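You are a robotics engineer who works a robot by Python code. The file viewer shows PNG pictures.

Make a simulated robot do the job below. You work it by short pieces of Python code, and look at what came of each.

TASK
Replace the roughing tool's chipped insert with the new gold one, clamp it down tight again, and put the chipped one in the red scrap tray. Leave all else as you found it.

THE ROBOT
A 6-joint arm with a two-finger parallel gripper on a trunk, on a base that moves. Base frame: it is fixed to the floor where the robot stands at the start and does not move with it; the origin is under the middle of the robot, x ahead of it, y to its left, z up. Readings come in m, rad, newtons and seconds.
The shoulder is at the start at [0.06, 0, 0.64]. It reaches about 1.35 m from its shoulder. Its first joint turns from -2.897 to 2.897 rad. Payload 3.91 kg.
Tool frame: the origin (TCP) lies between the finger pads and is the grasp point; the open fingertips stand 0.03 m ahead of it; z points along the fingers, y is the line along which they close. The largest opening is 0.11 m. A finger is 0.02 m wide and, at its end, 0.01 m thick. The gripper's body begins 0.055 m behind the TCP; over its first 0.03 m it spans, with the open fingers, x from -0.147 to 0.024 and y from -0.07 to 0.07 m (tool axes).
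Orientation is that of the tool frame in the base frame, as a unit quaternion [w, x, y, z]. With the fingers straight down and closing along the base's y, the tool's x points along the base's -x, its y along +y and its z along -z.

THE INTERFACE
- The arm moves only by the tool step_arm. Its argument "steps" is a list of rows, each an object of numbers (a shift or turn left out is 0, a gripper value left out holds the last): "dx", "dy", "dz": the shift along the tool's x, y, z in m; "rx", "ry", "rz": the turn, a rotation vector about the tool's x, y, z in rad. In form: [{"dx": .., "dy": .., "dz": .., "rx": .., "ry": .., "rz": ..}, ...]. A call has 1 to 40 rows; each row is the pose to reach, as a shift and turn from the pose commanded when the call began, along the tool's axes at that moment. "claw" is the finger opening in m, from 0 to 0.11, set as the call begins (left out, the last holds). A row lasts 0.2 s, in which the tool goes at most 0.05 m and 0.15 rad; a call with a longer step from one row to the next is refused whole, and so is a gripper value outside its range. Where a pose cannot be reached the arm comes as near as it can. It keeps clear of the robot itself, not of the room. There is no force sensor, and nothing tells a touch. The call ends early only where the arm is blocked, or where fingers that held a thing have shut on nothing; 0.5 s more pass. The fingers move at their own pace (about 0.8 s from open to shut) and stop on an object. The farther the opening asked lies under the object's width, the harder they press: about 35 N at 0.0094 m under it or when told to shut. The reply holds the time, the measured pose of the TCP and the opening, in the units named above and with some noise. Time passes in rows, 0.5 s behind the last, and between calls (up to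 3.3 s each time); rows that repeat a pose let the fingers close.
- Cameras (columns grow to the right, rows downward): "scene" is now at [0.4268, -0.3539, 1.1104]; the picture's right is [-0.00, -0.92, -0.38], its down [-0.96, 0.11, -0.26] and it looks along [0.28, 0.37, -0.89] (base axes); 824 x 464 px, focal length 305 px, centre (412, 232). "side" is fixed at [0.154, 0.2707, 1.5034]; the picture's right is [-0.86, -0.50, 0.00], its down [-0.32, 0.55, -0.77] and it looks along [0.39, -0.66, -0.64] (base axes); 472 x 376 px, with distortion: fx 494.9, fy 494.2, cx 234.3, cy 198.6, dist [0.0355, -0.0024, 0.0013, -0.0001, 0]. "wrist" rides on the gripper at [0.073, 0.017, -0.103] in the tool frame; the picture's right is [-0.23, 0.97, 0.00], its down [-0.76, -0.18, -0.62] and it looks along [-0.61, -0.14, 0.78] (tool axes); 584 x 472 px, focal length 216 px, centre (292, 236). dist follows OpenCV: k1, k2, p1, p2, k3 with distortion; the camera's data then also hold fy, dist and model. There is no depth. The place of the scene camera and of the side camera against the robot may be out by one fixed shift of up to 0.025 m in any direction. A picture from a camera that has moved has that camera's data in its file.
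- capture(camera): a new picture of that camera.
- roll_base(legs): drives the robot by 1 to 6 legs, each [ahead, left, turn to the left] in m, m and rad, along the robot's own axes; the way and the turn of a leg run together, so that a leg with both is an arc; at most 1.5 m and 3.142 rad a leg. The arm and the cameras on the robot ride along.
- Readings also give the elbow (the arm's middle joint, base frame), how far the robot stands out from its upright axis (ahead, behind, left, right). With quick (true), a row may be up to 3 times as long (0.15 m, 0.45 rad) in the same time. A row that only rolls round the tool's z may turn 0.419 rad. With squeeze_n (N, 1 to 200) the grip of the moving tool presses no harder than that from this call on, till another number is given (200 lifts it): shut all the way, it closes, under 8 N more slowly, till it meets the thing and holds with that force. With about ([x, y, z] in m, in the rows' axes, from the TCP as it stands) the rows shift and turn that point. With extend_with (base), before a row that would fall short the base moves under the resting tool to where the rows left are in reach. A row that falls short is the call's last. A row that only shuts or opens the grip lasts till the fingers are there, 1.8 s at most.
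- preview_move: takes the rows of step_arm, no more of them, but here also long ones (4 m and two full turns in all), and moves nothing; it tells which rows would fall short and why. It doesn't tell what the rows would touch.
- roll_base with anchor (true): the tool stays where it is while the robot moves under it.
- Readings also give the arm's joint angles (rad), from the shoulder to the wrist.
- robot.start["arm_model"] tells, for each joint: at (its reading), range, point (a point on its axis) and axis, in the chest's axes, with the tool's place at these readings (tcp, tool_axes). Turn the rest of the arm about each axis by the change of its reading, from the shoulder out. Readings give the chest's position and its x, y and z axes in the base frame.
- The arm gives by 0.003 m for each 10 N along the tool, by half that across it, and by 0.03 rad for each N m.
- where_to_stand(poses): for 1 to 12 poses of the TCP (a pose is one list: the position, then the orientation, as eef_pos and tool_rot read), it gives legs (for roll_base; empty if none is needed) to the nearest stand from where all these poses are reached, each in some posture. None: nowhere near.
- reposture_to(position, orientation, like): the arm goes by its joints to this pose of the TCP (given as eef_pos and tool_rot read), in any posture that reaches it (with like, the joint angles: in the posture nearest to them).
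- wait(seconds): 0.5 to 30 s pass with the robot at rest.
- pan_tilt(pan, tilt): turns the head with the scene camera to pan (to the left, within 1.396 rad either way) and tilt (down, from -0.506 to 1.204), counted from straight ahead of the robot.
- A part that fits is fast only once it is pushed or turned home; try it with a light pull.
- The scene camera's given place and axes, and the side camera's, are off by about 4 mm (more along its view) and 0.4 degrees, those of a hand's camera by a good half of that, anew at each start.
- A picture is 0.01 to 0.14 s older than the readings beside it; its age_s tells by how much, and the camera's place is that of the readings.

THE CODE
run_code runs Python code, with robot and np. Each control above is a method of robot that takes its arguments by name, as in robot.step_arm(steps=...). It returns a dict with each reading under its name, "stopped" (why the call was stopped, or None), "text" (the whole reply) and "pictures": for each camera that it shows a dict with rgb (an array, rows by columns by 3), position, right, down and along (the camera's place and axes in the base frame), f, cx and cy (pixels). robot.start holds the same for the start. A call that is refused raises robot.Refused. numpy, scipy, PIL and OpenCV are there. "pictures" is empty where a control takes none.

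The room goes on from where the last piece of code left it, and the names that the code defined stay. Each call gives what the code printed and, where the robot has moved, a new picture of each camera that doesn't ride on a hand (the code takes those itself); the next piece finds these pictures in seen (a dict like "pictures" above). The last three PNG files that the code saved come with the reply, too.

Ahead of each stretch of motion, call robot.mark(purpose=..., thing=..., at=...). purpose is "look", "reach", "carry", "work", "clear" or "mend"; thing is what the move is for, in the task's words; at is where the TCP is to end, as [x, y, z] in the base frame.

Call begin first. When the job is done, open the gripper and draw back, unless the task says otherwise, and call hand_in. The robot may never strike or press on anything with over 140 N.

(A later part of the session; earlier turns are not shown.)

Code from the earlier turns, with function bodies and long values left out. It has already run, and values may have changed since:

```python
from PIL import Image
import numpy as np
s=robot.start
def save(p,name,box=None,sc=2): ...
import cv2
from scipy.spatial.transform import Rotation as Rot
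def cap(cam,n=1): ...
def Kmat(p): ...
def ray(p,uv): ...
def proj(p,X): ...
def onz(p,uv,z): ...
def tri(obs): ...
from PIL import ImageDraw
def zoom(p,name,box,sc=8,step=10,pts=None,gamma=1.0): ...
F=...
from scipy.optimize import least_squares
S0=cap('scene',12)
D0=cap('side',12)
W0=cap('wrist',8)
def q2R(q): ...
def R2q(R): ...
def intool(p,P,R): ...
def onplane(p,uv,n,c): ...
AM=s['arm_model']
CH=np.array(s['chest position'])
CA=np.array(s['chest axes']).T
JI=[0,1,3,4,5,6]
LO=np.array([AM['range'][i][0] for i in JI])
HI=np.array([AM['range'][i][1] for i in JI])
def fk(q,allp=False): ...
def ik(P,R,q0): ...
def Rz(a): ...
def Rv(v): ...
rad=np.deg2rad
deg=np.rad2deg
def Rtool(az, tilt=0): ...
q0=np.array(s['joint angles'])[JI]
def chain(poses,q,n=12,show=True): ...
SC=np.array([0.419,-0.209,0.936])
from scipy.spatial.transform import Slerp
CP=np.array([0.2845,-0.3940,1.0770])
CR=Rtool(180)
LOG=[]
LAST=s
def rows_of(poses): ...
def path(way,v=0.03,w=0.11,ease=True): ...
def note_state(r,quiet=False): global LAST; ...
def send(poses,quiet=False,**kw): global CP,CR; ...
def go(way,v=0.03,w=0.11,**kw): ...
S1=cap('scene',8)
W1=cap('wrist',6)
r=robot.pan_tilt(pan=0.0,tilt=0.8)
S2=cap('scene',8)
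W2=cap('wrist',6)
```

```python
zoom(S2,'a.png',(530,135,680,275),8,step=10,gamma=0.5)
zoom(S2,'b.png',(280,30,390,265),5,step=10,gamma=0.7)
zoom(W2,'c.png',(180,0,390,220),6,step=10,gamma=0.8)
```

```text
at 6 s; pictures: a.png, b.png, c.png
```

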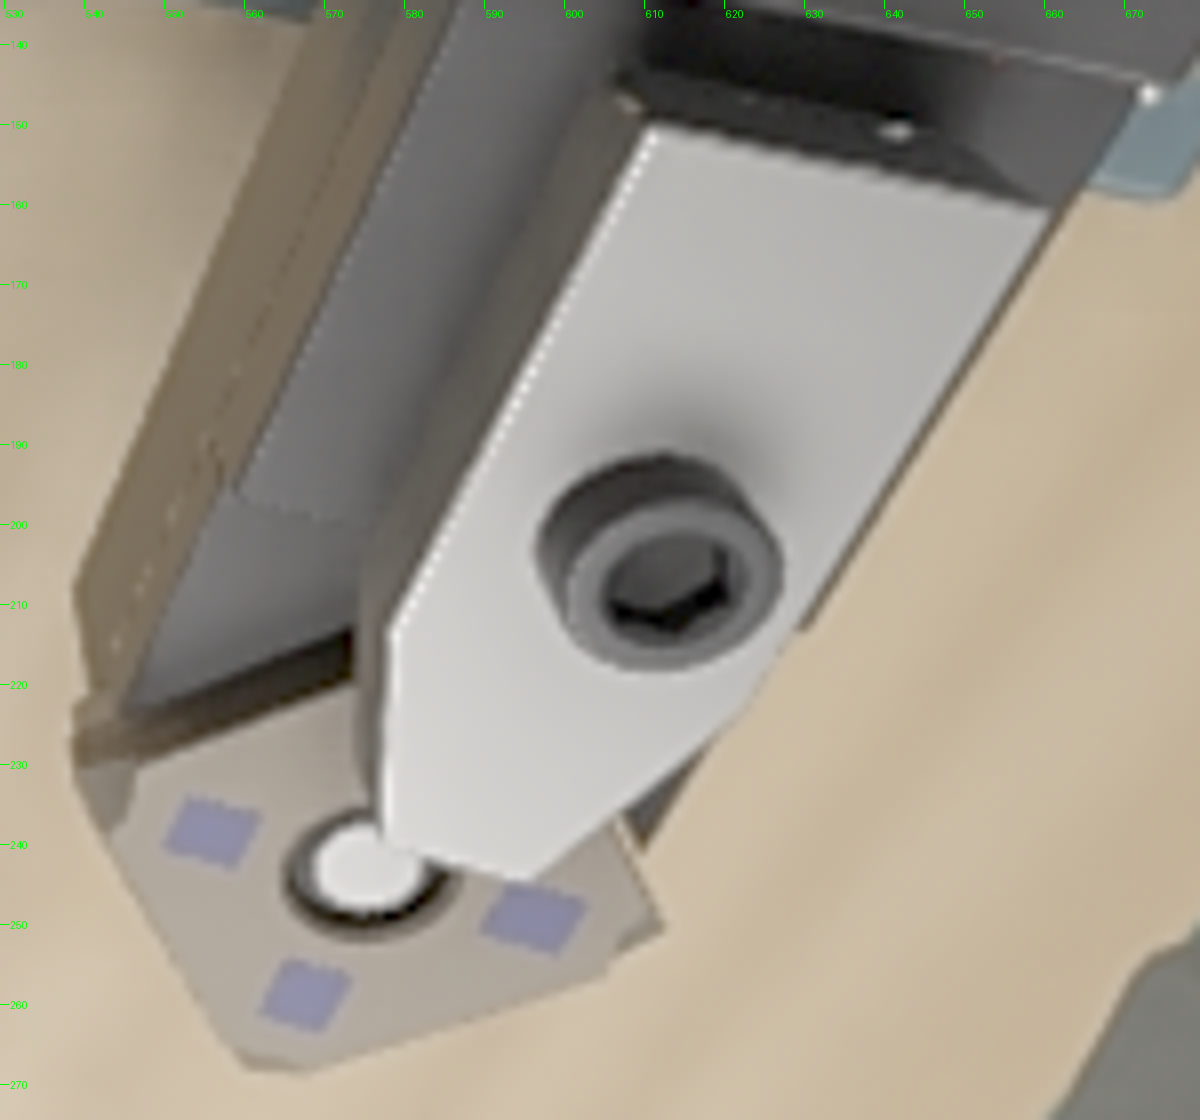

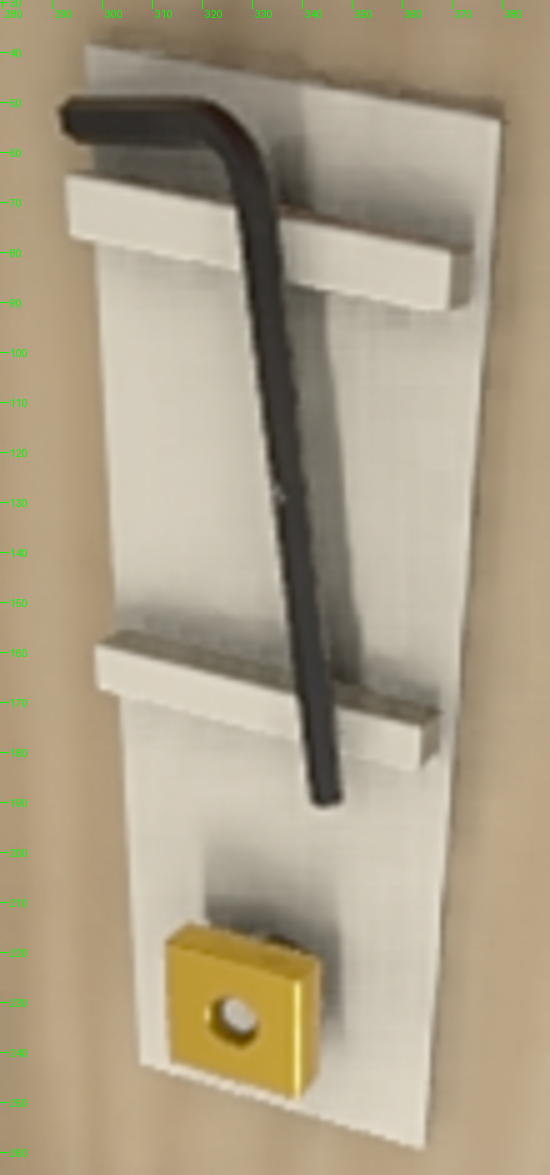

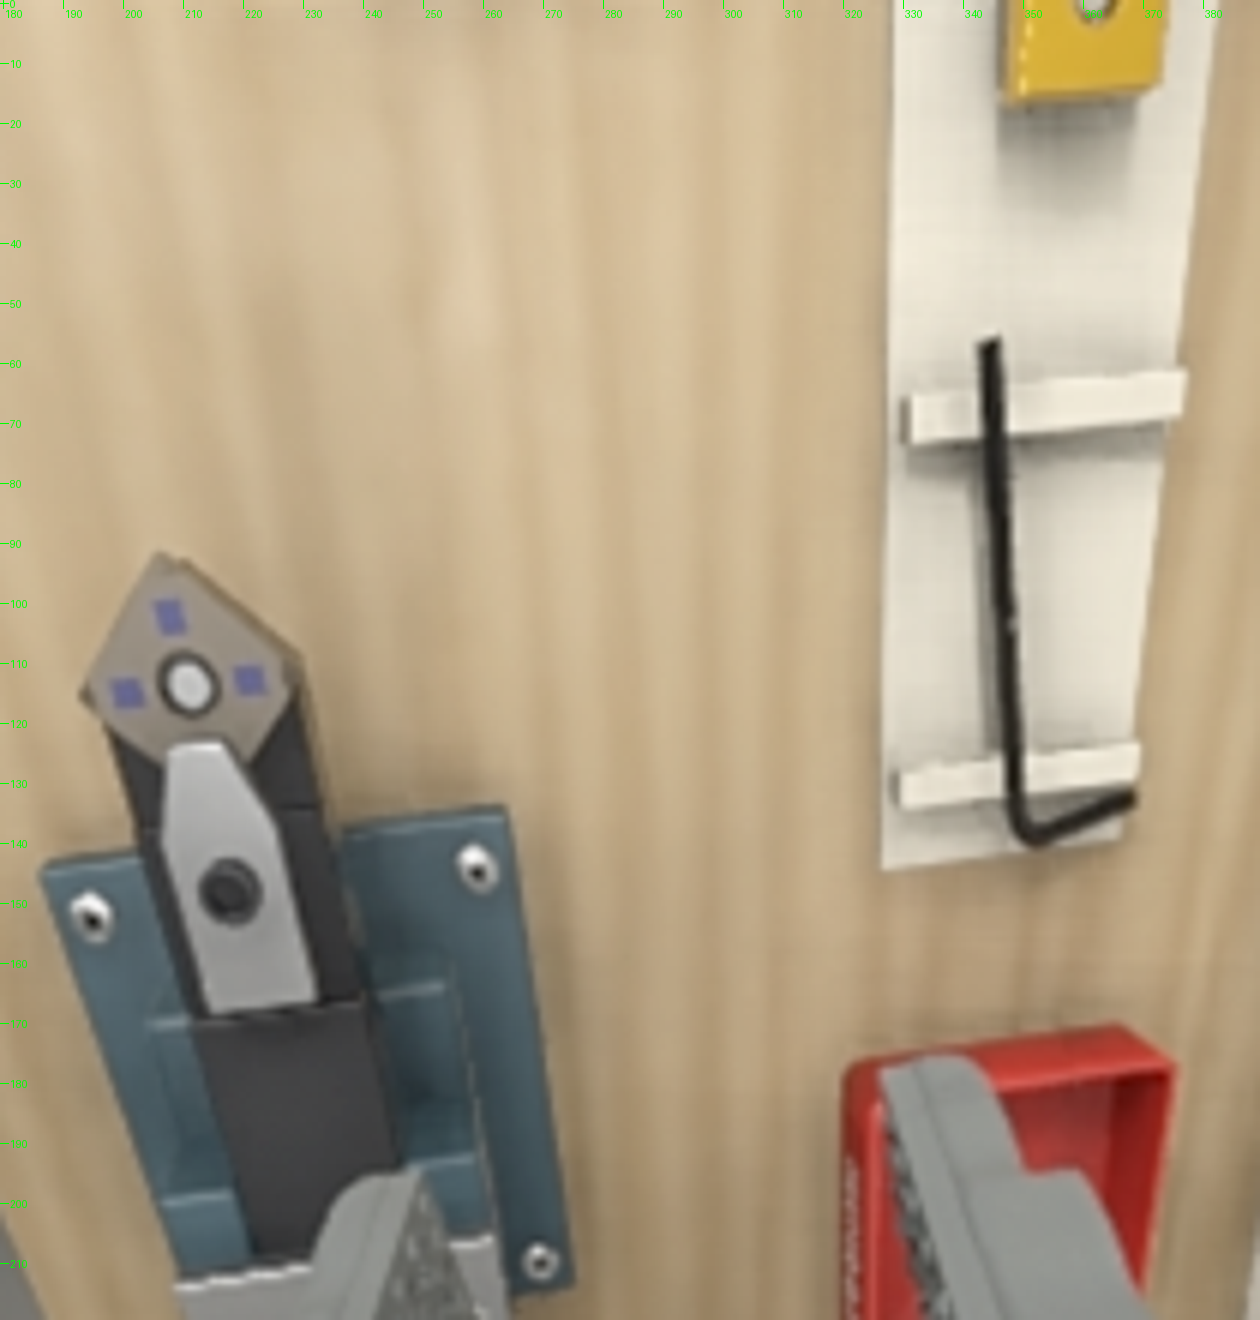

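```python
def ortho(M):
    U,_,V=np.linalg.svd(M);return U@V
def nominal():
    ts=[e['R'].T@(e['wp']-e['P']) for e in LOG];Rs=[e['R'].T@ortho(e['wR']) for e in LOG]
    return np.mean(ts,0),Rot.from_matrix(Rs).mean().as_matrix(),np.array(ts)
NT,NR,ts=nominal();print(NT,NR,ts)
def toolpose(w):
    R=ortho(np.column_stack([w['right'],w['down'],w['along']]))@NR.T
    return np.array(w['position'])-R@NT,R
VIEW={}
def addview(name,p,cam,w=None,width=None):
    P,R=toolpose(w) if w is not None else (np.zeros(3),np.eye(3))
    VIEW[name]=dict(p=p,cam=cam,P=P,R=R,width=width,obs={},tobs=[])
addview('S0',S0,'A',W0);addview('W0',W0,'W',W0,0.1099);addview('D0',D0,'D');addview('S2',S2,'B',W2,0.0502);addview('W2',W2,'W',W2,0.0502)
CAM0={}
for n in('S0','W0','D0','S2'):
    v=VIEW[n];q=intool(v['p'],v['P'],v['R']);CAM0[v['cam']]=(q['position'],ortho(np.column_stack([q['right'],q['down'],q['along']])))
CAM=dict(CAM0)
def cam(name,C=None,tool=False):
    v=VIEW[name];t,Rc=(C or CAM)[v['cam']];q=dict(v['p'])
    P,R=(np.zeros(3),np.eye(3)) if tool else (v['P'],v['R'])
    q['position']=P+R@t;M=R@Rc;q['right'],q['down'],q['along']=M.T
    if v['cam']!='D': q['cx']-=0.5;q['cy']-=0.5
    return q
for k,(a,b,c) in F.items():
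    VIEW['S0']['obs'][k]=a;VIEW['D0']['obs'][k]=b;VIEW['W0']['obs'][k]=c
VIEW['S0']['obs'].update(pf=(299.9,305.9),crf=(350.3,305.3),crn=(348.2,335.7),bfl=(395.7,269.5),screw=(315.8,320.2),ins=(291.6,162.5),keyend=(326.2,169),tip=(406.7,116.3),mat_c=(279.5,197.3),mat_d=(416,171.3),mat_e=(416,117.7),r1np=(333.8,180.7),r1fm=(342.5,132.3),r2nm=(397.8,168.2),r2fp=(391.5,119.3))
VIEW['D0']['obs'].update(screw=(241.5,239.8),ins=(122,273.3),mat_c=(125.5,300),mat_d=(185.5,235.8),keyend=(145.8,261.3),pf=(227.3,255.4),mat_b=(98,285))
VIEW['S2']['obs'].update(pt=(567.75,258.9),pf=(556,238.5),pn=(596.25,249.1),screw=(614,207.5),pin=(575.4,243),crf=(610.75,149.9),crn=(661.4,160.75),mat_e=(296.9,38.5),mat_d=(379.5,53.7),mat_c=(364.5,259.1),mat_b=(307.5,242.5),r2fp=(293.5,76.7),r2nm=(369.9,80.1),r2np=(369.3,91.5),r1fm=(298.7,158.5),r1fp=(299.1,167.1),r1nm=(363.7,174.9),r1np=(363.3,183.3),ins=(325.9,233.5),keyend=(344.7,189.7),tip=(292.3,53.7),yel=(437.3,320.2),gold=(306.3,319.7),bfl=(521,108.7))
VIEW['W2']['obs'].update(pt=(207.8,102.3),pn=(200.7,115),pf=(221.2,113),pin=(211,113.7),screw=(217.7,148),bnl=(194.8,152.5),bfl=(259.2,144.5),crf=(232.5,166),crn=(214.3,168.3),mat_d=(326.5,144.3),mat_e=(366.3,139.2),r1fp=(377.5,61),r1fm=(376.8,68.3),r1np=(331.5,65.5),r1nm=(331.3,73.3),r2fp=(369.5,123.3),r2np=(329.8,128.5),r2nm=(329.8,134.3),keyend=(344.3,56.3),tip=(368.7,132.5))
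def fc(sx,sy,w): return np.array([0.01*sx,sy*w/2,0.03])
VIEW['S2']['tobs']=[(fc(-1,1,.0502),(252,230),4),(fc(1,1,.0502),(282,333),4),(fc(-1,-1,.0502),(675,253),4),(fc(1,-1,.0502),(618,360),4)]
VIEW['W2']['tobs']=[(fc(1,1,.0502),(326.2,178.2),1),(fc(1,-1,.0502),(249.2,194),1)]
VIEW['W0']['tobs']=[(fc(1,-1,.11),(208.5,204),1),(fc(1,1,.11),(374,168),1),(fc(-1,-1,.11),(219.5,225),1),(fc(-1,1,.11),(374,194),1.5)]
PT={}
def BA(show=True):
    global CAM
    cn=list(CAM0);names=sorted({k for v in VIEW.values() for k in v['obs']})
    names=[k for k in names if sum(k in v['obs'] for v in VIEW.values())>1]
    X0=[tri([(cam(n),v['obs'][k]) for n,v in VIEW.items() if k in v['obs']])[0] for k in names]
    def unpack(x):
        C={c:(CAM0[c][0]+x[6*i:6*i+3],CAM0[c][1]@Rv(x[6*i+3:6*i+6])) for i,c in enumerate(cn)}
        return C,dict(zip(names,x[6*len(cn):].reshape(-1,3)))
    def res(x,det=False):
        C,X=unpack(x);out=[];D={}
        for n,v in VIEW.items():
            if not(v['obs'] or v['tobs']): continue
            q=cam(n,C);qt=cam(n,C,True)
            for k,uv in v['obs'].items():
                if k in X:
                    e=proj(q,X[k])-uv;dist=np.linalg.norm(X[k]-q['position']);out.append(e/np.hypot(0.5,0.00015*q['f']/dist));D[n,k]=e
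            for i,(Y,uv,sg) in enumerate(v['tobs']): e=proj(qt,Y)-uv;out.append(e/sg);D[n,i]=e
        for i,c in enumerate(cn):
            out.append(x[6*i:6*i+3]/(0.004 if c=='W' else 0.02));out.append(x[6*i+3:6*i+6]/0.007)
        return D if det else np.concatenate(out)
    r=least_squares(res,np.concatenate([np.zeros(6*len(cn)),np.ravel(X0)]),x_scale=0.001,loss='soft_l1')
    CAM,X=unpack(r.x);PT.update(X);sd=np.sqrt(np.diag(np.linalg.inv(r.jac.T@r.jac)))
    if show:
        for i,c in enumerate(cn): print(c,CAM[c][0],(r.x[6*i:6*i+6]*1e3).round(1),'+-',(sd[6*i:6*i+6]*1e3).round(1))
        print({k:v.round(4).tolist() for k,v in X.items()})
        D=res(r.x,True);print('rms',np.sqrt(np.mean([e@e for e in D.values()])),{k:e.round(1).tolist() for k,e in D.items() if np.linalg.norm(e)>1.1})
BA()
```

```text
[ 0.0735  0.0161 -0.1019] [[-0.2272 -0.7605 -0.6083]
 [ 0.9738 -0.1773 -0.1421]
 [ 0.0002 -0.6247  0.7809]] [[ 0.0732  0.0165 -0.1018]
 [ 0.0737  0.0159 -0.102 ]
 [ 0.0738  0.0159 -0.1019]]
A [-0.1362  0.0539 -0.0166] [ 5.7 14.4 16.8 -0.4 -0.3 -3.1] +- [0.7 0.7 0.8 3.5 3.4 3.3]
W [ 0.07    0.018  -0.1002] [-3.5  1.8  1.7  2.8 -5.2  0.6] +- [0.6 0.7 0.7 3.9 2.  3.1]
D [0.1532 0.2834 1.4927] [ -0.8  12.7 -10.7  -2.3   7.4  -1. ] +- [4.4 5.4 5.4 5.6 6.1 3.9]
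B [-0.0294  0.0015 -0.0013] [16.6 -9.2 16.5  5.6 -6.3 -0.2] +- [0.4 0.4 0.4 2.9 4.  2.5]
{'bfl': [0.4616, -0.2301, 0.8622], 'bnl': [0.3795, -0.2297, 0.8617], 'crf': [0.4296, -0.2315, 0.9299], 'crn': [0.4116, -0.2315, 0.9301], 'gold': [0.6062, 0.0085, 0.8741], 'ins': [0.5863, -0.1042, 0.8668], 'keyend': [0.5716, -0.1485, 0.8629], 'mat_b': [0.6155, -0.0746, 0.8505], 'mat_c': [0.5565, -0.0738, 0.8489], 'mat_d': [0.556, -0.244, 0.8506], 'mat_e': [0.6155, -0.244, 0.8504], 'pf': [0.4303, -0.1837, 0.9202], 'pin': [0.4209, -0.1836, 0.9195], 'pn': [0.4112, -0.1836, 0.9201], 'pt': [0.4208, -0.1741, 0.9201], 'r1fm': [0.6141, -0.1626, 0.8589], 'r1fp': [0.6136, -0.1559, 0.8597], 'r1nm': [0.5582, -0.163, 0.8592], 'r1np': [0.5585, -0.1557, 0.8584], 'r2fp': [0.613, -0.2217, 0.8604], 'r2nm': [0.5578, -0.229, 0.8596], 'r2np': [0.5578, -0.222, 0.8592], 'screw': [0.4205, -0.2115, 0.9358], 'tip': [0.6175, -0.2348, 0.8534], 'tpf': [0.4449, -0.3007, 0.9294], 'tpn': [0.3964, -0.3007, 0.9292], 'yel': [0.4752, -0.0512, 0.8726]}
rms 0.9855326495374886 {('W0', 0): [0.9, -0.8], ('W0', 2): [2.3, 1.1], ('W0', 3): [-0.5, 1.8], ('S2', 1): [3.2, 5.1], ('S2', 2): [-0.7, -1.7], ('S2', 3): [-3.2, 4.9], ('W2', 0): [-1.1, -0.3], ('W2', 1): [1.2, 0.2]}
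at 6 s; pictures: none, as the robot has not moved
```

```python
VIEW={}
def addview(name,p,c,w=None):
    P,R=toolpose(w) if w is not None else (np.zeros(3),np.eye(3))
    VIEW[name]=dict(p=p,cam=c,P=P,R=R,obs={},tobs=[])
CAL={'W':np.zeros(6),'S':np.zeros(6),'D':np.zeros(6),'sh':np.array([-.007,.014,-.016])}
def cam(name,C=None,tool=False):
    C=C or CAL;v=VIEW[name];p=v['p'];q=dict(p);c=C[v['cam']]
    if 'M' not in v: v['M']=ortho(np.column_stack([p['right'],p['down'],p['along']]))
    M=v['M'];q['position']=p['position']+M@c[:3]+(0 if v['cam']=='W' else C['sh'])
    q['right'],q['down'],q['along']=(M@Rv(c[3:])).T
    if v['cam']!='D': q['cx']-=0.5;q['cy']-=0.5
    return intool(q,v['P'],v['R']) if tool else q
addview('S0',S0,'S',W0);addview('W0',W0,'W',W0);addview('D0',D0,'D');addview('S1',S1,'S',W1);addview('S2',S2,'S',W2);addview('W2',W2,'W',W2)
for k,(a,b,c) in F.items():
    VIEW['S0']['obs'][k]=a;VIEW['D0']['obs'][k]=b;VIEW['W0']['obs'][k]=c
VIEW['S0']['obs'].update(pf=(299.9,305.9),crf=(350.3,305.3),crn=(348.2,335.7),bfl=(395.7,269.5),screw=(315.8,320.2),ins=(291.6,162.5),keyend=(326.2,169),tip=(406.7,116.3),mat_c=(279.5,197.3),mat_d=(416,171.3),mat_e=(416,117.7),r1np=(333.8,180.7),r1fm=(342.5,132.3),r2nm=(397.8,168.2),r2fp=(391.5,119.3))
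VIEW['D0']['obs'].update(screw=(241.5,239.8),ins=(122,273.3),mat_c=(125.5,300),mat_d=(185.5,235.8),keyend=(145.8,261.3),pf=(227.3,255.4),mat_b=(98,285))
VIEW['S2']['obs'].update(pt=(567.75,258.9),pf=(556,238.5),pn=(596.25,249.1),screw=(614,207.5),pin=(575.4,243),crf=(610.75,149.9),crn=(661.4,160.75),mat_e=(296.9,38.5),mat_d=(379.5,53.7),mat_c=(364.5,259.1),mat_b=(307.5,242.5),r2fp=(293.5,76.7),r2nm=(369.9,80.1),r2np=(369.3,91.5),r1fm=(298.7,158.5),r1fp=(299.1,167.1),r1nm=(363.7,174.9),r1np=(363.3,183.3),ins=(325.9,233.5),keyend=(344.7,189.7),tip=(292.3,53.7),yel=(437.3,320.2),gold=(306.3,319.7),bfl=(521,108.7))
VIEW['W2']['obs'].update(pt=(207.8,102.3),pn=(200.7,115),pf=(221.2,113),pin=(211,113.7),screw=(217.7,148),bnl=(194.8,152.5),bfl=(259.2,144.5),crf=(232.5,166),crn=(214.3,168.3),mat_d=(326.5,144.3),mat_e=(366.3,139.2),r1fp=(377.5,61),r1fm=(376.8,68.3),r1np=(331.5,65.5),r1nm=(331.3,73.3),r2fp=(369.5,123.3),r2np=(329.8,128.5),r2nm=(329.8,134.3),keyend=(344.3,56.3),tip=(368.7,132.5),bfr=(269.7,210))
VIEW['S2']['tobs']=[(fc(-1,1,.0502),(252,230),6),(fc(1,1,.0502),(282,333),6),(fc(-1,-1,.0502),(675,253),6),(fc(1,-1,.0502),(618,360),6)]
VIEW['W2']['tobs']=[(fc(1,1,.0502),(326.2,178.2),1),(fc(1,-1,.0502),(249.2,194),1)]
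VIEW['W0']['tobs']=[(fc(1,-1,.11),(208.5,204),1),(fc(1,1,.11),(374,168),1),(fc(-1,-1,.11),(219.5,225),1),(fc(-1,1,.11),(374,194),1.5)]
print('predicted bfr in S1',proj(cam('S1'),(0.4616,-0.327,0.862)),'seen (765,398)')
VIEW['S1']['obs'].update(bfr=(765,398.3),mat_e=(454.5,456))
def BA(show=True):
    global CAL
    names=sorted({k for v in VIEW.values() for k in v['obs']})
    names=[k for k in names if sum(k in v['obs'] for v in VIEW.values())>1]
    X0=[tri([(cam(n),v['obs'][k]) for n,v in VIEW.items() if k in v['obs']])[0] for k in names]
    def unpack(x): return {'W':x[:6],'S':x[6:12],'D':x[12:18],'sh':x[18:21]},dict(zip(names,x[21:].reshape(-1,3)))
    def res(x,det=False):
        C,X=unpack(x);out=[];D={}
        for n,v in VIEW.items():
            if not(v['obs'] or v['tobs']): continue
            q=cam(n,C);qt=intool(q,v['P'],v['R'])
            for k,uv in v['obs'].items():
                if k in X:
                    e=proj(q,X[k])-uv;dist=np.linalg.norm(X[k]-q['position']);out.append(e/np.hypot(0.5,0.00015*q['f']/dist));D[n,k]=e
            for i,(Y,uv,sg) in enumerate(v['tobs']): e=proj(qt,Y)-uv;out.append(e/sg);D[n,i]=e
        for c in 'WSD':
            k=0.6 if c=='W' else 1;out.append(C[c][:3]/0.004/k);out.append(C[c][3:]/0.006/k)
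        out.append(C['sh']/0.02)
        return D if det else np.concatenate(out)
    r=least_squares(res,np.concatenate([CAL['W'],CAL['S'],CAL['D'],CAL['sh'],np.ravel(X0)]),x_scale=0.001,loss='soft_l1')
    CAL,X=unpack(r.x);PT.update(X);sd=unpack(np.sqrt(np.diag(np.linalg.inv(r.jac.T@r.jac))))[0]
    if show:
        for c in CAL: print(c,(CAL[c]*1e3).round(1),'+-',(sd[c]*1e3).round(1))
        print({k:v.round(4).tolist() for k,v in X.items()})
        D=res(r.x,True);print('rms',np.sqrt(np.mean([e@e for e in D.values()])),{k:e.round(1).tolist() for k,e in D.items() if np.linalg.norm(e)>1.1})
BA()
for uv in [(612.8,201),(620,201.8),(622.3,207.6),(614.4,214.3),(607,213),(605.5,207)]:
    d=onz(cam('S2'),uv,PT['screw'][2])-PT['screw'];print(np.linalg.norm(d).round(4),deg(np.arctan2(d[1],d[0])).round(0))
def topview(name,C,size,res=0.00005,gamma=0.5,fn=None,R=np.eye(3)):
    q=cam(name);n=int(size/res);g=(np.arange(n)-n/2+.5)*res
    X=np.array(C)+g[None,:,None]*R[:,0]-g[:,None,None]*R[:,1]-q['position']
    z=X@q['along'];u=q['cx']+q['f']*(X@q['right'])/z;v=q['cy']+q['f']*(X@q['down'])/z
    im=cv2.remap(q['rgb'],u.astype(np.float32),v.astype(np.float32),cv2.INTER_CUBIC)
    im=(255*(im/255.)**gamma).astype(np.uint8)
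    if fn:
        I=Image.fromarray(im);d=ImageDraw.Draw(I);d.line([(n/2-6,n/2),(n/2+6,n/2)],fill=(255,0,255));d.line([(n/2,n/2-6),(n/2,n/2+6)],fill=(255,0,255));I.save(fn)
    return im
_=topview('S2',PT['screw'],0.016,0.00002,fn='a.png')
```

```text
predicted bfr in S1 [751.8292 383.9015] seen (765,398)
W [ 2.   1.3  3.   3.  -3.5  1. ] +- [0.5 0.6 0.7 2.9 1.6 2. ]
S [ 0.9 -0.6  7.7  1.9 -6.9 -1.6] +- [0.6 0.4 1.1 1.6 1.9 1.3]
D [-4.  -0.7  1.9 -0.5  3.2  1.5] +- [3.5 2.9 3.3 3.6 4.2 2.9]
sh [ -9.2  11.6 -10.9] +- [0.6 0.7 1. ]
{'bfl': [0.4616, -0.2298, 0.8624], 'bfr': [0.4613, -0.3274, 0.8635], 'bnl': [0.3795, -0.2294, 0.8619], 'crf': [0.4294, -0.2315, 0.9296], 'crn': [0.4115, -0.2315, 0.9299], 'gold': [0.6059, 0.0088, 0.8752], 'ins': [0.586, -0.1039, 0.8677], 'keyend': [0.5713, -0.1482, 0.8637], 'mat_b': [0.6151, -0.0741, 0.8515], 'mat_c': [0.5563, -0.0734, 0.85], 'mat_d': [0.5559, -0.2435, 0.8511], 'mat_e': [0.6152, -0.2434, 0.8511], 'pf': [0.4301, -0.1836, 0.9202], 'pin': [0.4207, -0.1834, 0.9195], 'pn': [0.4111, -0.1835, 0.9202], 'pt': [0.4206, -0.174, 0.9202], 'r1fm': [0.6137, -0.1623, 0.8598], 'r1fp': [0.6131, -0.1556, 0.8607], 'r1nm': [0.5579, -0.1627, 0.8601], 'r1np': [0.5582, -0.1555, 0.8593], 'r2fp': [0.6128, -0.2212, 0.8609], 'r2nm': [0.5577, -0.2286, 0.8599], 'r2np': [0.5576, -0.2217, 0.86], 'screw': [0.4203, -0.2114, 0.9356], 'tip': [0.6173, -0.2343, 0.8539], 'tpf': [0.4446, -0.3007, 0.9296], 'tpn': [0.3963, -0.3006, 0.9291], 'yel': [0.475, -0.0508, 0.8734]}
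rms 1.1276646941418471 {('W0', 0): [1.4, -0.7], ('W0', 2): [2.7, 1.2], ('W0', 3): [-0.2, 1.9], ('S2', 0): [0.3, 1.2], ('S2', 1): [3.6, 4.7], ('S2', 2): [-3.4, -0.1], ('S2', 3): [-5.3, 4.9], ('W2', 1): [1.7, 0.4]}
0.0031 -59.0
0.0031 -107.0
0.0029 -162.0
0.003 120.0
0.0031 66.0
0.0029 9.0
at 6 s; pictures: a.png
```

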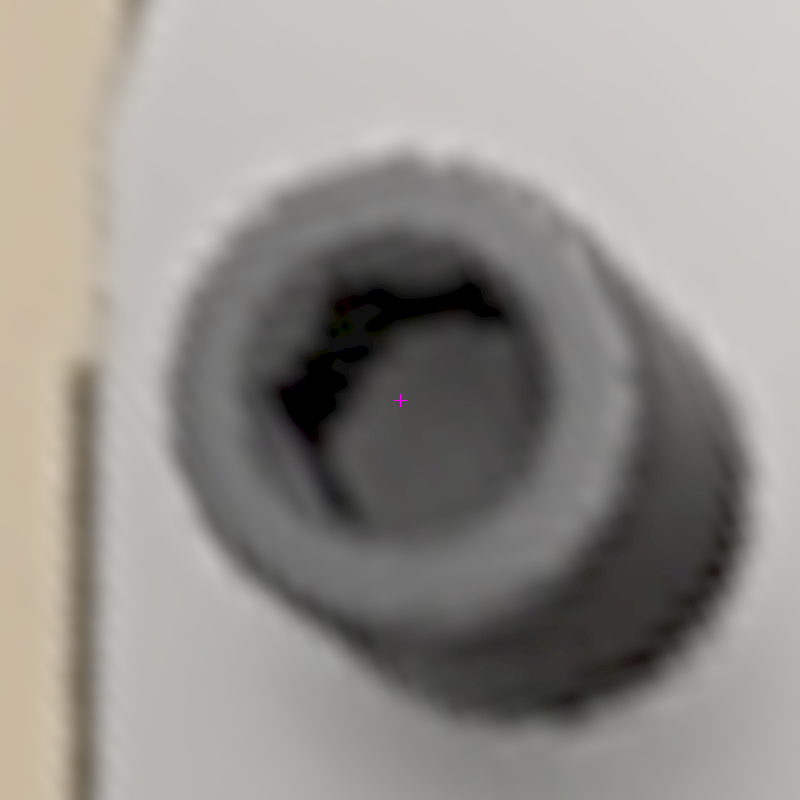

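```python
def mosaic(names,C,size,res,fn,gamma=0.6,R=np.eye(3),tick=0.005,circ=()):
    ims=[]
    for n in names:
        I=Image.fromarray(topview(n,C,size,res,gamma,R=R));d=ImageDraw.Draw(I);N=I.width
        m=int(size/2/tick)
        for i in range(-m,m+1):
            for j in range(-m,m+1):
                x=N/2+i*tick/res;y=N/2+j*tick/res;k=5 if i==j==0 else 1
                d.line([(x-k,y),(x+k,y)],fill=(255,0,255));d.line([(x,y-k),(x,y+k)],fill=(255,0,255))
        for r_ in circ: d.ellipse([N/2-r_/res,N/2-r_/res,N/2+r_/res,N/2+r_/res],outline=(0,255,0))
        d.text((3,3),n,fill=(0,255,0));ims.append(np.array(I))
    Image.fromarray(np.hstack(ims)).save(fn)
def keyline(n,z,x0=0.58,ys=np.arange(-0.218,-0.165,0.002)):
    im=topview(n,(x0,-0.19,z),0.1,0.0001,1.0).mean(2);xs=[]
    for y in ys:
        row=im[int(500-(y+0.19)/0.0001),350:650];th=(row.min()+np.median(row)*0.8)/2;i=np.where(row<th)[0];xs.append((x0+(i.mean()+350-499.5)*0.0001,len(i)*0.1))
    xs=np.array(xs);c=np.polyfit(ys+0.19,xs[:,0],1);return c[1].round(5),deg(np.arctan2(1,c[0])).round(2),xs[:,1].mean().round(2)
for z in(0.862,0.863,0.864): print(z,[keyline(n,z) for n in('S0','S2','W2')])
mosaic(['S0','S2','W2'],(0.585,-0.195,0.863),0.12,0.00022,'a.png',tick=0.01)
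```

```text
0.862 [(np.float64(0.57839), np.float64(98.73), np.float64(5.68)), (np.float64(0.57725), np.float64(100.6), np.float64(7.99)), (np.float64(0.5777), np.float64(98.03), np.float64(4.8))]
0.863 [(np.float64(0.57761), np.float64(98.68), np.float64(5.91)), (np.float64(0.57675), np.float64(100.55), np.float64(7.84)), (np.float64(0.57732), np.float64(98.07), np.float64(4.79))]
0.864 [(np.float64(0.57681), np.float64(98.81), np.float64(6.01)), (np.float64(0.57629), np.float64(100.19), np.float64(7.63)), (np.float64(0.57694), np.float64(98.1), np.float64(4.77))]
at 6 s; pictures: a.png
```

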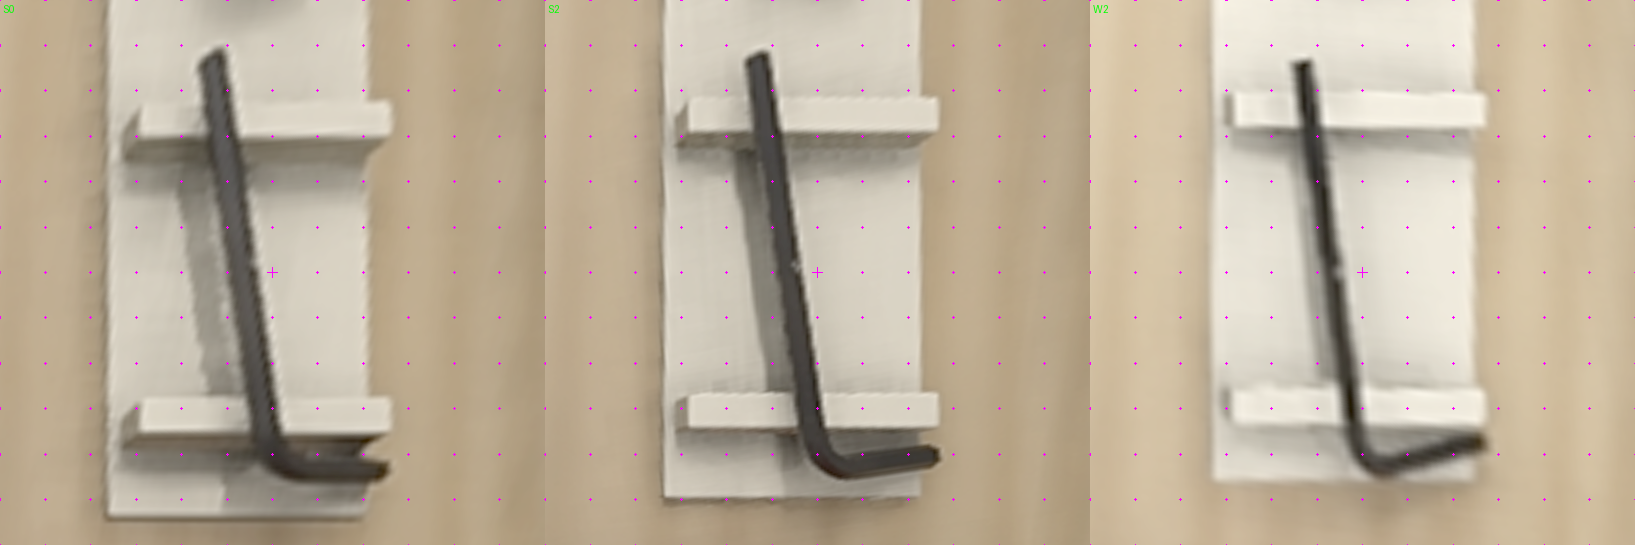

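```python
NV=[2]
def look(n=5,side=False):
    NV[0]+=1;k=NV[0];w=cap('wrist',n);sc=cap('scene',n)
    addview(f'W{k}',w,'W',w);addview(f'S{k}',sc,'S',w)
    if side: addview(f'D{k}',cap('side',n),'D')
    P,R=toolpose(w);print('view',k,'tool',P,'err',((P-CP)*1e3).round(2),(Rot.from_matrix(R@CR.T).as_rotvec()*1e3).round(1))
    return k
def now(): return toolpose(robot.capture(camera='wrist')['pictures']['wrist'])
def offs():
    P,R=now();return P-CP,R@CR.T
KG=np.array([0.5781,-0.195,0.8633]);KR=Rtool(98.4,-13.5)
KP=KG-0.0235*KR[:,2]
dP,dR=offs()
robot.mark(purpose='reach',thing='hex key',at=KP.tolist())
r=go([(KP-0.06*KR[:,2]-dP,dR.T@KR),(KP-0.022*KR[:,2]-dP,dR.T@KR)],claw=0.015)
k=look()
save(VIEW[f'S{k}']['p'],'a.png');save(VIEW[f'W{k}']['p'],'b.png',box=(150,0,450,280),sc=4)
```

```text
t 8.6 stopped None P [ 0.5669 -0.1963  0.9074] err mm [-0.7  1.5  1.2] rot mrad [-0.2  0.7  5.8] w 0.015 q [ 0.415 -0.136  2.021  0.14   1.058  0.951]
view 3 tool [ 0.5669 -0.1978  0.9079] err [-0.68 -0.03  1.66] [ 1.7 -1.9  5.4]
at 9 s; pictures: scene, side, a.png, b.png
```

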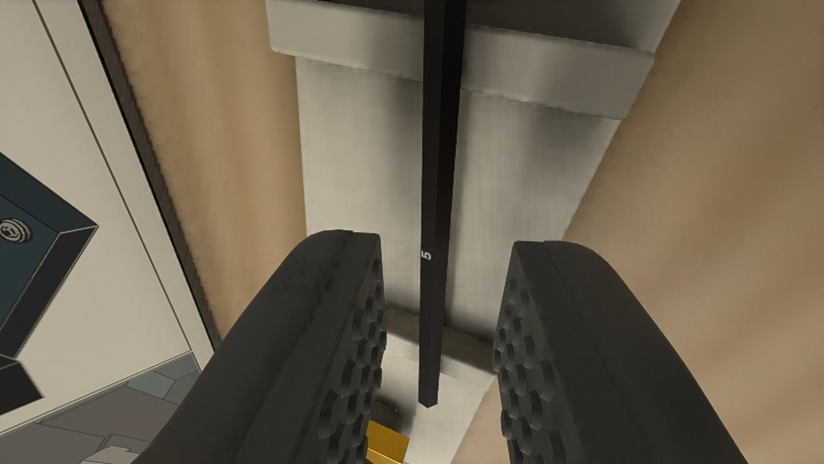

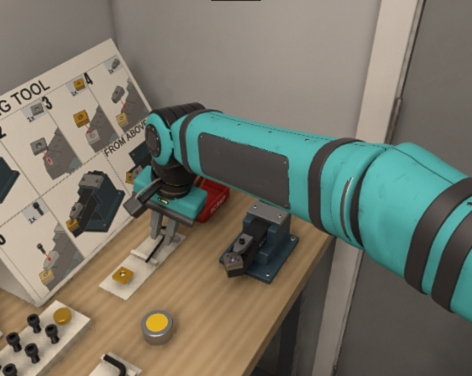

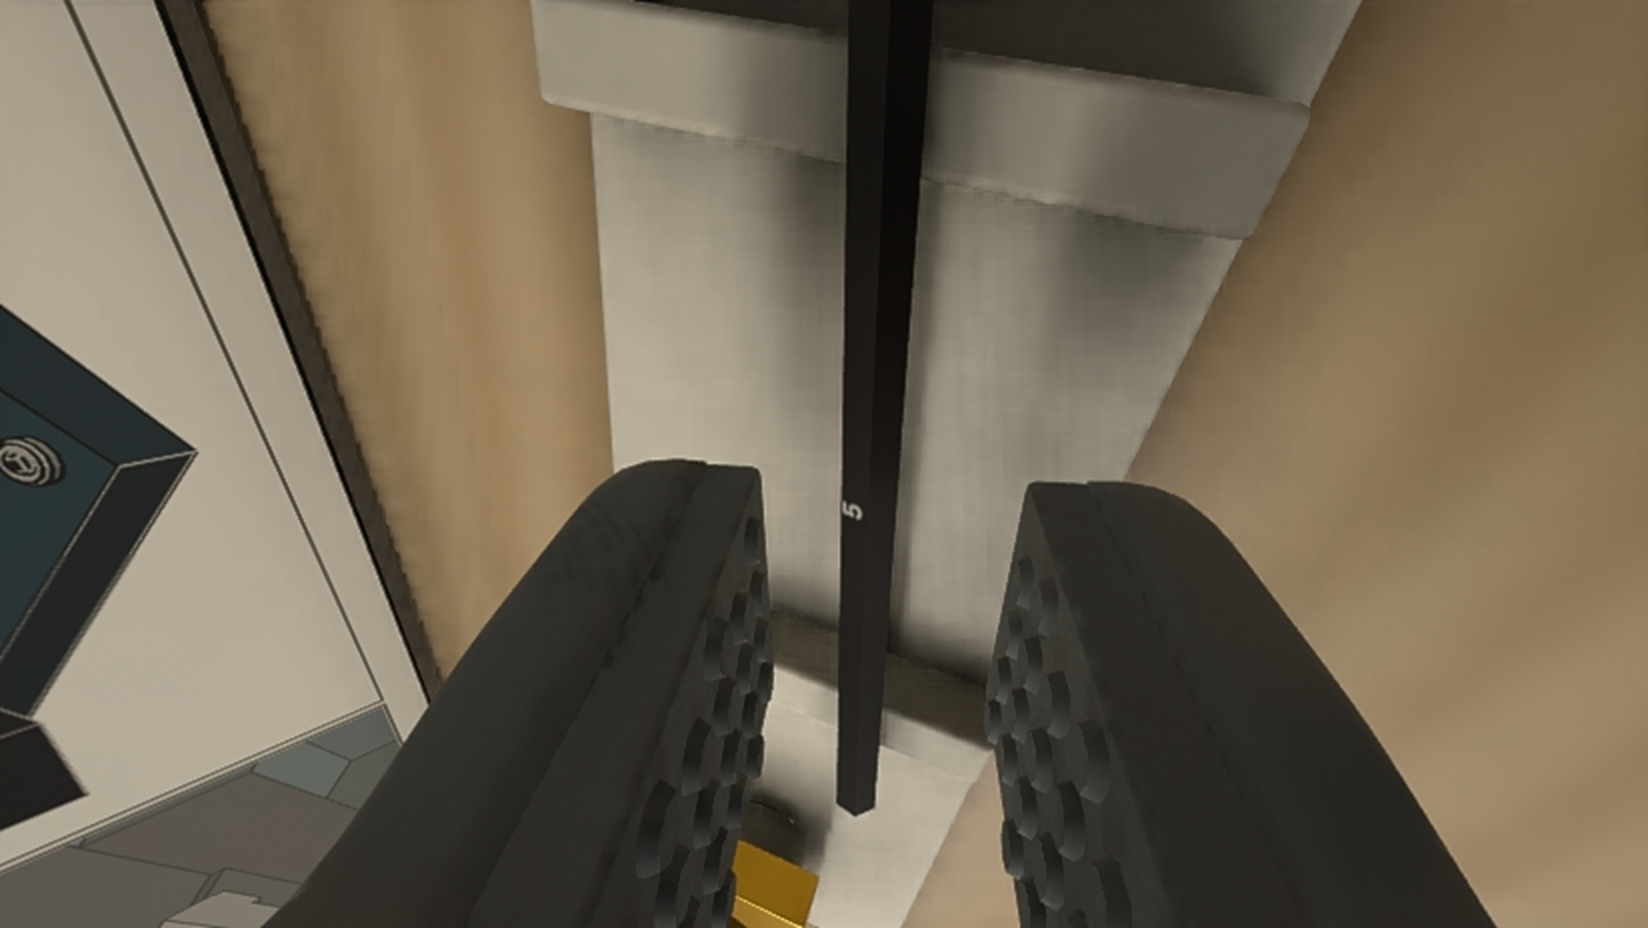

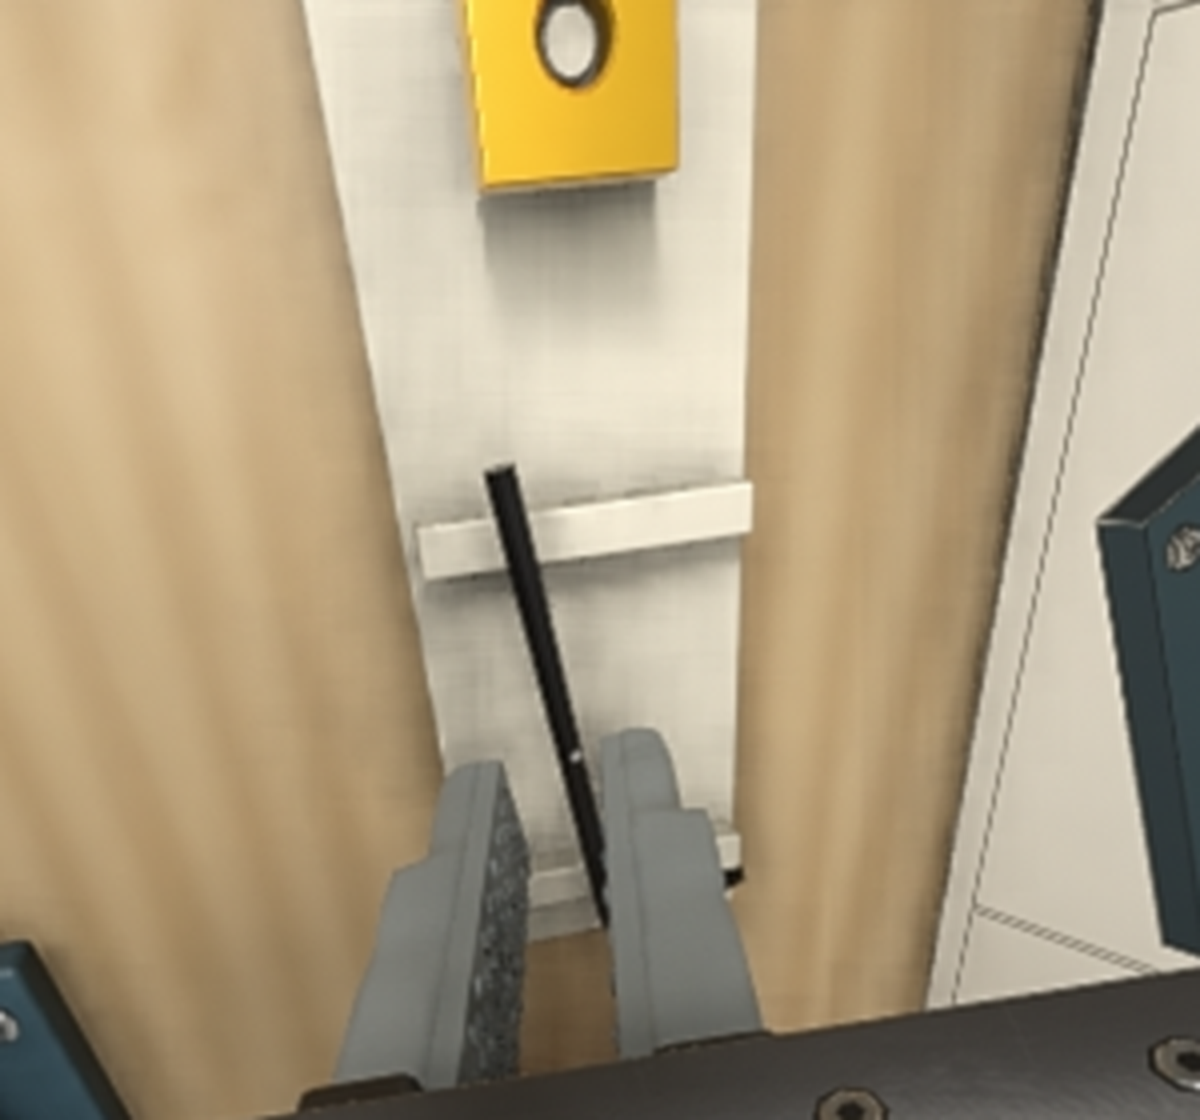

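```python
VIEW['S3']['obs'].update(r2fp=(272,49.7),r2np=(623.7,118.7),r2nm=(654.2,51.7),r1np=(487.3,391.3),five=(425.7,255.2))
VIEW['W3']['obs'].update(r1np=(254.5,131.5),r1nm=(256.5,144.7),r1fp=(337.5,119.7),r1fm=(337.5,132),keyend=(274.2,116.5),five=(293.5,188.5),ins=(293,9.5))
VIEW['S2']['obs'].update(five=(335.2,128.3));VIEW['W2']['obs'].update(five=(348.3,103.4))
VIEW['S3']['tobs']=[(fc(-1,1,.015),(379.5,233),3),(fc(-1,-1,.015),(514,240.5),3)]
VIEW['W3']['tobs']=[(fc(1,1,.015),(300,183.7),1),(fc(1,-1,.015),(274.7,189.5),1)]
for n in('S3','W3'):
    print(n,{k:(proj(cam(n),PT[k])-uv).round(1).tolist() for k,uv in VIEW[n]['obs'].items() if k in PT})
BA()
P,R=now()
for uv in[(445,0),(440,120),(434.5,255),(428,400)]:
    X=onz(cam('S3'),uv,0.8633);print(X,R.T@(X-P))
print(nominal()[2])
print([ (fk(e['q'])[0]-e['CP']) for e in LOG])
```

```text
S3 {'r2fp': [1.1, -1.8], 'r2np': [7.2, -5.3], 'r2nm': [6.7, 1.1], 'r1np': [1.6, -5.3]}
W3 {'r1np': [-0.6, 0.4], 'r1nm': [-0.8, -0.4], 'r1fp': [-0.5, 0.9], 'r1fm': [-0.6, -0.6], 'keyend': [-0.2, 0.6], 'ins': [0.0, -0.9]}
W [ 1.7  1.4  2.9  4.2 -2.6  2.6] +- [0.4 0.4 0.5 1.5 1.1 1.5]
S [ 1.7 -0.8  7.4  0.7 -9.5 -2.1] +- [0.3 0.3 0.9 1.1 1.1 1.2]
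D [-3.4 -0.7  2.8 -0.5  3.   3.4] +- [3.4 2.8 2.9 3.5 4.  2.7]
sh [ -8.7  12.1 -10.9] +- [0.5 0.6 0.9]
{'bfl': [0.4618, -0.2294, 0.8625], 'bfr': [0.4615, -0.3271, 0.8633], 'bnl': [0.3797, -0.229, 0.8617], 'crf': [0.4296, -0.2312, 0.9297], 'crn': [0.4116, -0.2312, 0.9299], 'five': [0.579, -0.1943, 0.8669], 'gold': [0.606, 0.0089, 0.876], 'ins': [0.5858, -0.1041, 0.8687], 'keyend': [0.5715, -0.1478, 0.8641], 'mat_b': [0.6153, -0.074, 0.8523], 'mat_c': [0.5564, -0.0731, 0.8506], 'mat_d': [0.556, -0.2432, 0.8515], 'mat_e': [0.615, -0.2431, 0.8518], 'pf': [0.4303, -0.1833, 0.9203], 'pin': [0.4208, -0.1831, 0.9195], 'pn': [0.4112, -0.1832, 0.9202], 'pt': [0.4207, -0.1737, 0.9203], 'r1fm': [0.6136, -0.1623, 0.8608], 'r1fp': [0.6135, -0.155, 0.8607], 'r1nm': [0.5581, -0.1626, 0.8609], 'r1np': [0.5582, -0.1551, 0.8606], 'r2fp': [0.613, -0.2208, 0.8608], 'r2nm': [0.5582, -0.2284, 0.8596], 'r2np': [0.558, -0.2208, 0.8598], 'screw': [0.4205, -0.2112, 0.9357], 'tip': [0.6173, -0.234, 0.8543], 'tpf': [0.4451, -0.3005, 0.9292], 'tpn': [0.3966, -0.3005, 0.9287], 'yel': [0.4751, -0.0505, 0.8739]}
rms 1.2082541865063459 {('W0', 0): [1.6, -0.4], ('W0', 2): [2.9, 1.4], ('W0', 3): [-0.2, 1.9], ('S2', 0): [-1.3, 0.2], ('S2', 1): [2.5, 3.9], ('S2', 2): [-3.6, -0.9], ('S2', 3): [-5.6, 4.7], ('W2', 1): [1.9, 0.6], ('W3', 0): [-1.4, 0.4], ('W3', 1): [1.6, -0.5], ('S3', 0): [2.4, 1.0], ('S3', 1): [-5.9, -0.2]}
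[ 0.5839 -0.2303  0.8633] [-0.0346  0.0013  0.0462]
[ 0.5818 -0.2162  0.8633] [-0.0203  0.0013  0.0462]
[ 0.5782 -0.1922  0.8633] [0.004  0.0012 0.0461]
[ 0.5713 -0.1455  0.8633] [0.0512 0.0014 0.0461]
[[ 0.0732  0.0165 -0.1018]
 [ 0.0737  0.0159 -0.102 ]
 [ 0.0738  0.0159 -0.1019]
 [ 0.0719  0.0158 -0.1026]]
[array([0.0001, 0.0004, 0.0021]), array([-0.001 ,  0.0014,  0.003 ]), array([-0.0014,  0.0016,  0.003 ]), array([-0.0019,  0.0015,  0.0034])]
at 9 s; pictures: none, as the robot has not moved
```

```python
r=go([(CP+CR@np.array([0,0.0013,0.022]),CR)],v=0.012)
r=send([(CP,CR)],claw=0.0)
KEYCMD=(CP.copy(),CR.copy());KEYACT=now()
k=look()
save(VIEW[f'S{k}']['p'],'a.png');save(VIEW[f'W{k}']['p'],'b.png',box=(150,0,450,280),sc=4)
```

```text
t 9.7 stopped None P [ 0.5731 -0.1946  0.8864] err mm [-0.8  2.3  1.3] rot mrad [-0.2  0.7  5.8] w 0.015 q [ 0.41  -0.119  2.044  0.141  1.018  0.953]
t 10.4 stopped None P [ 0.5736 -0.1947  0.8863] err mm [-0.3  2.2  1.2] rot mrad [-0.2  0.7  5.8] w 0.0041 q [ 0.408 -0.117  2.042  0.141  1.018  0.953]
view 4 tool [ 0.5736 -0.196   0.886 ] err [-0.31  0.96  0.87] [ 1.1 -0.3  4.7]
at 10 s; pictures: scene, side, a.png, b.png
```

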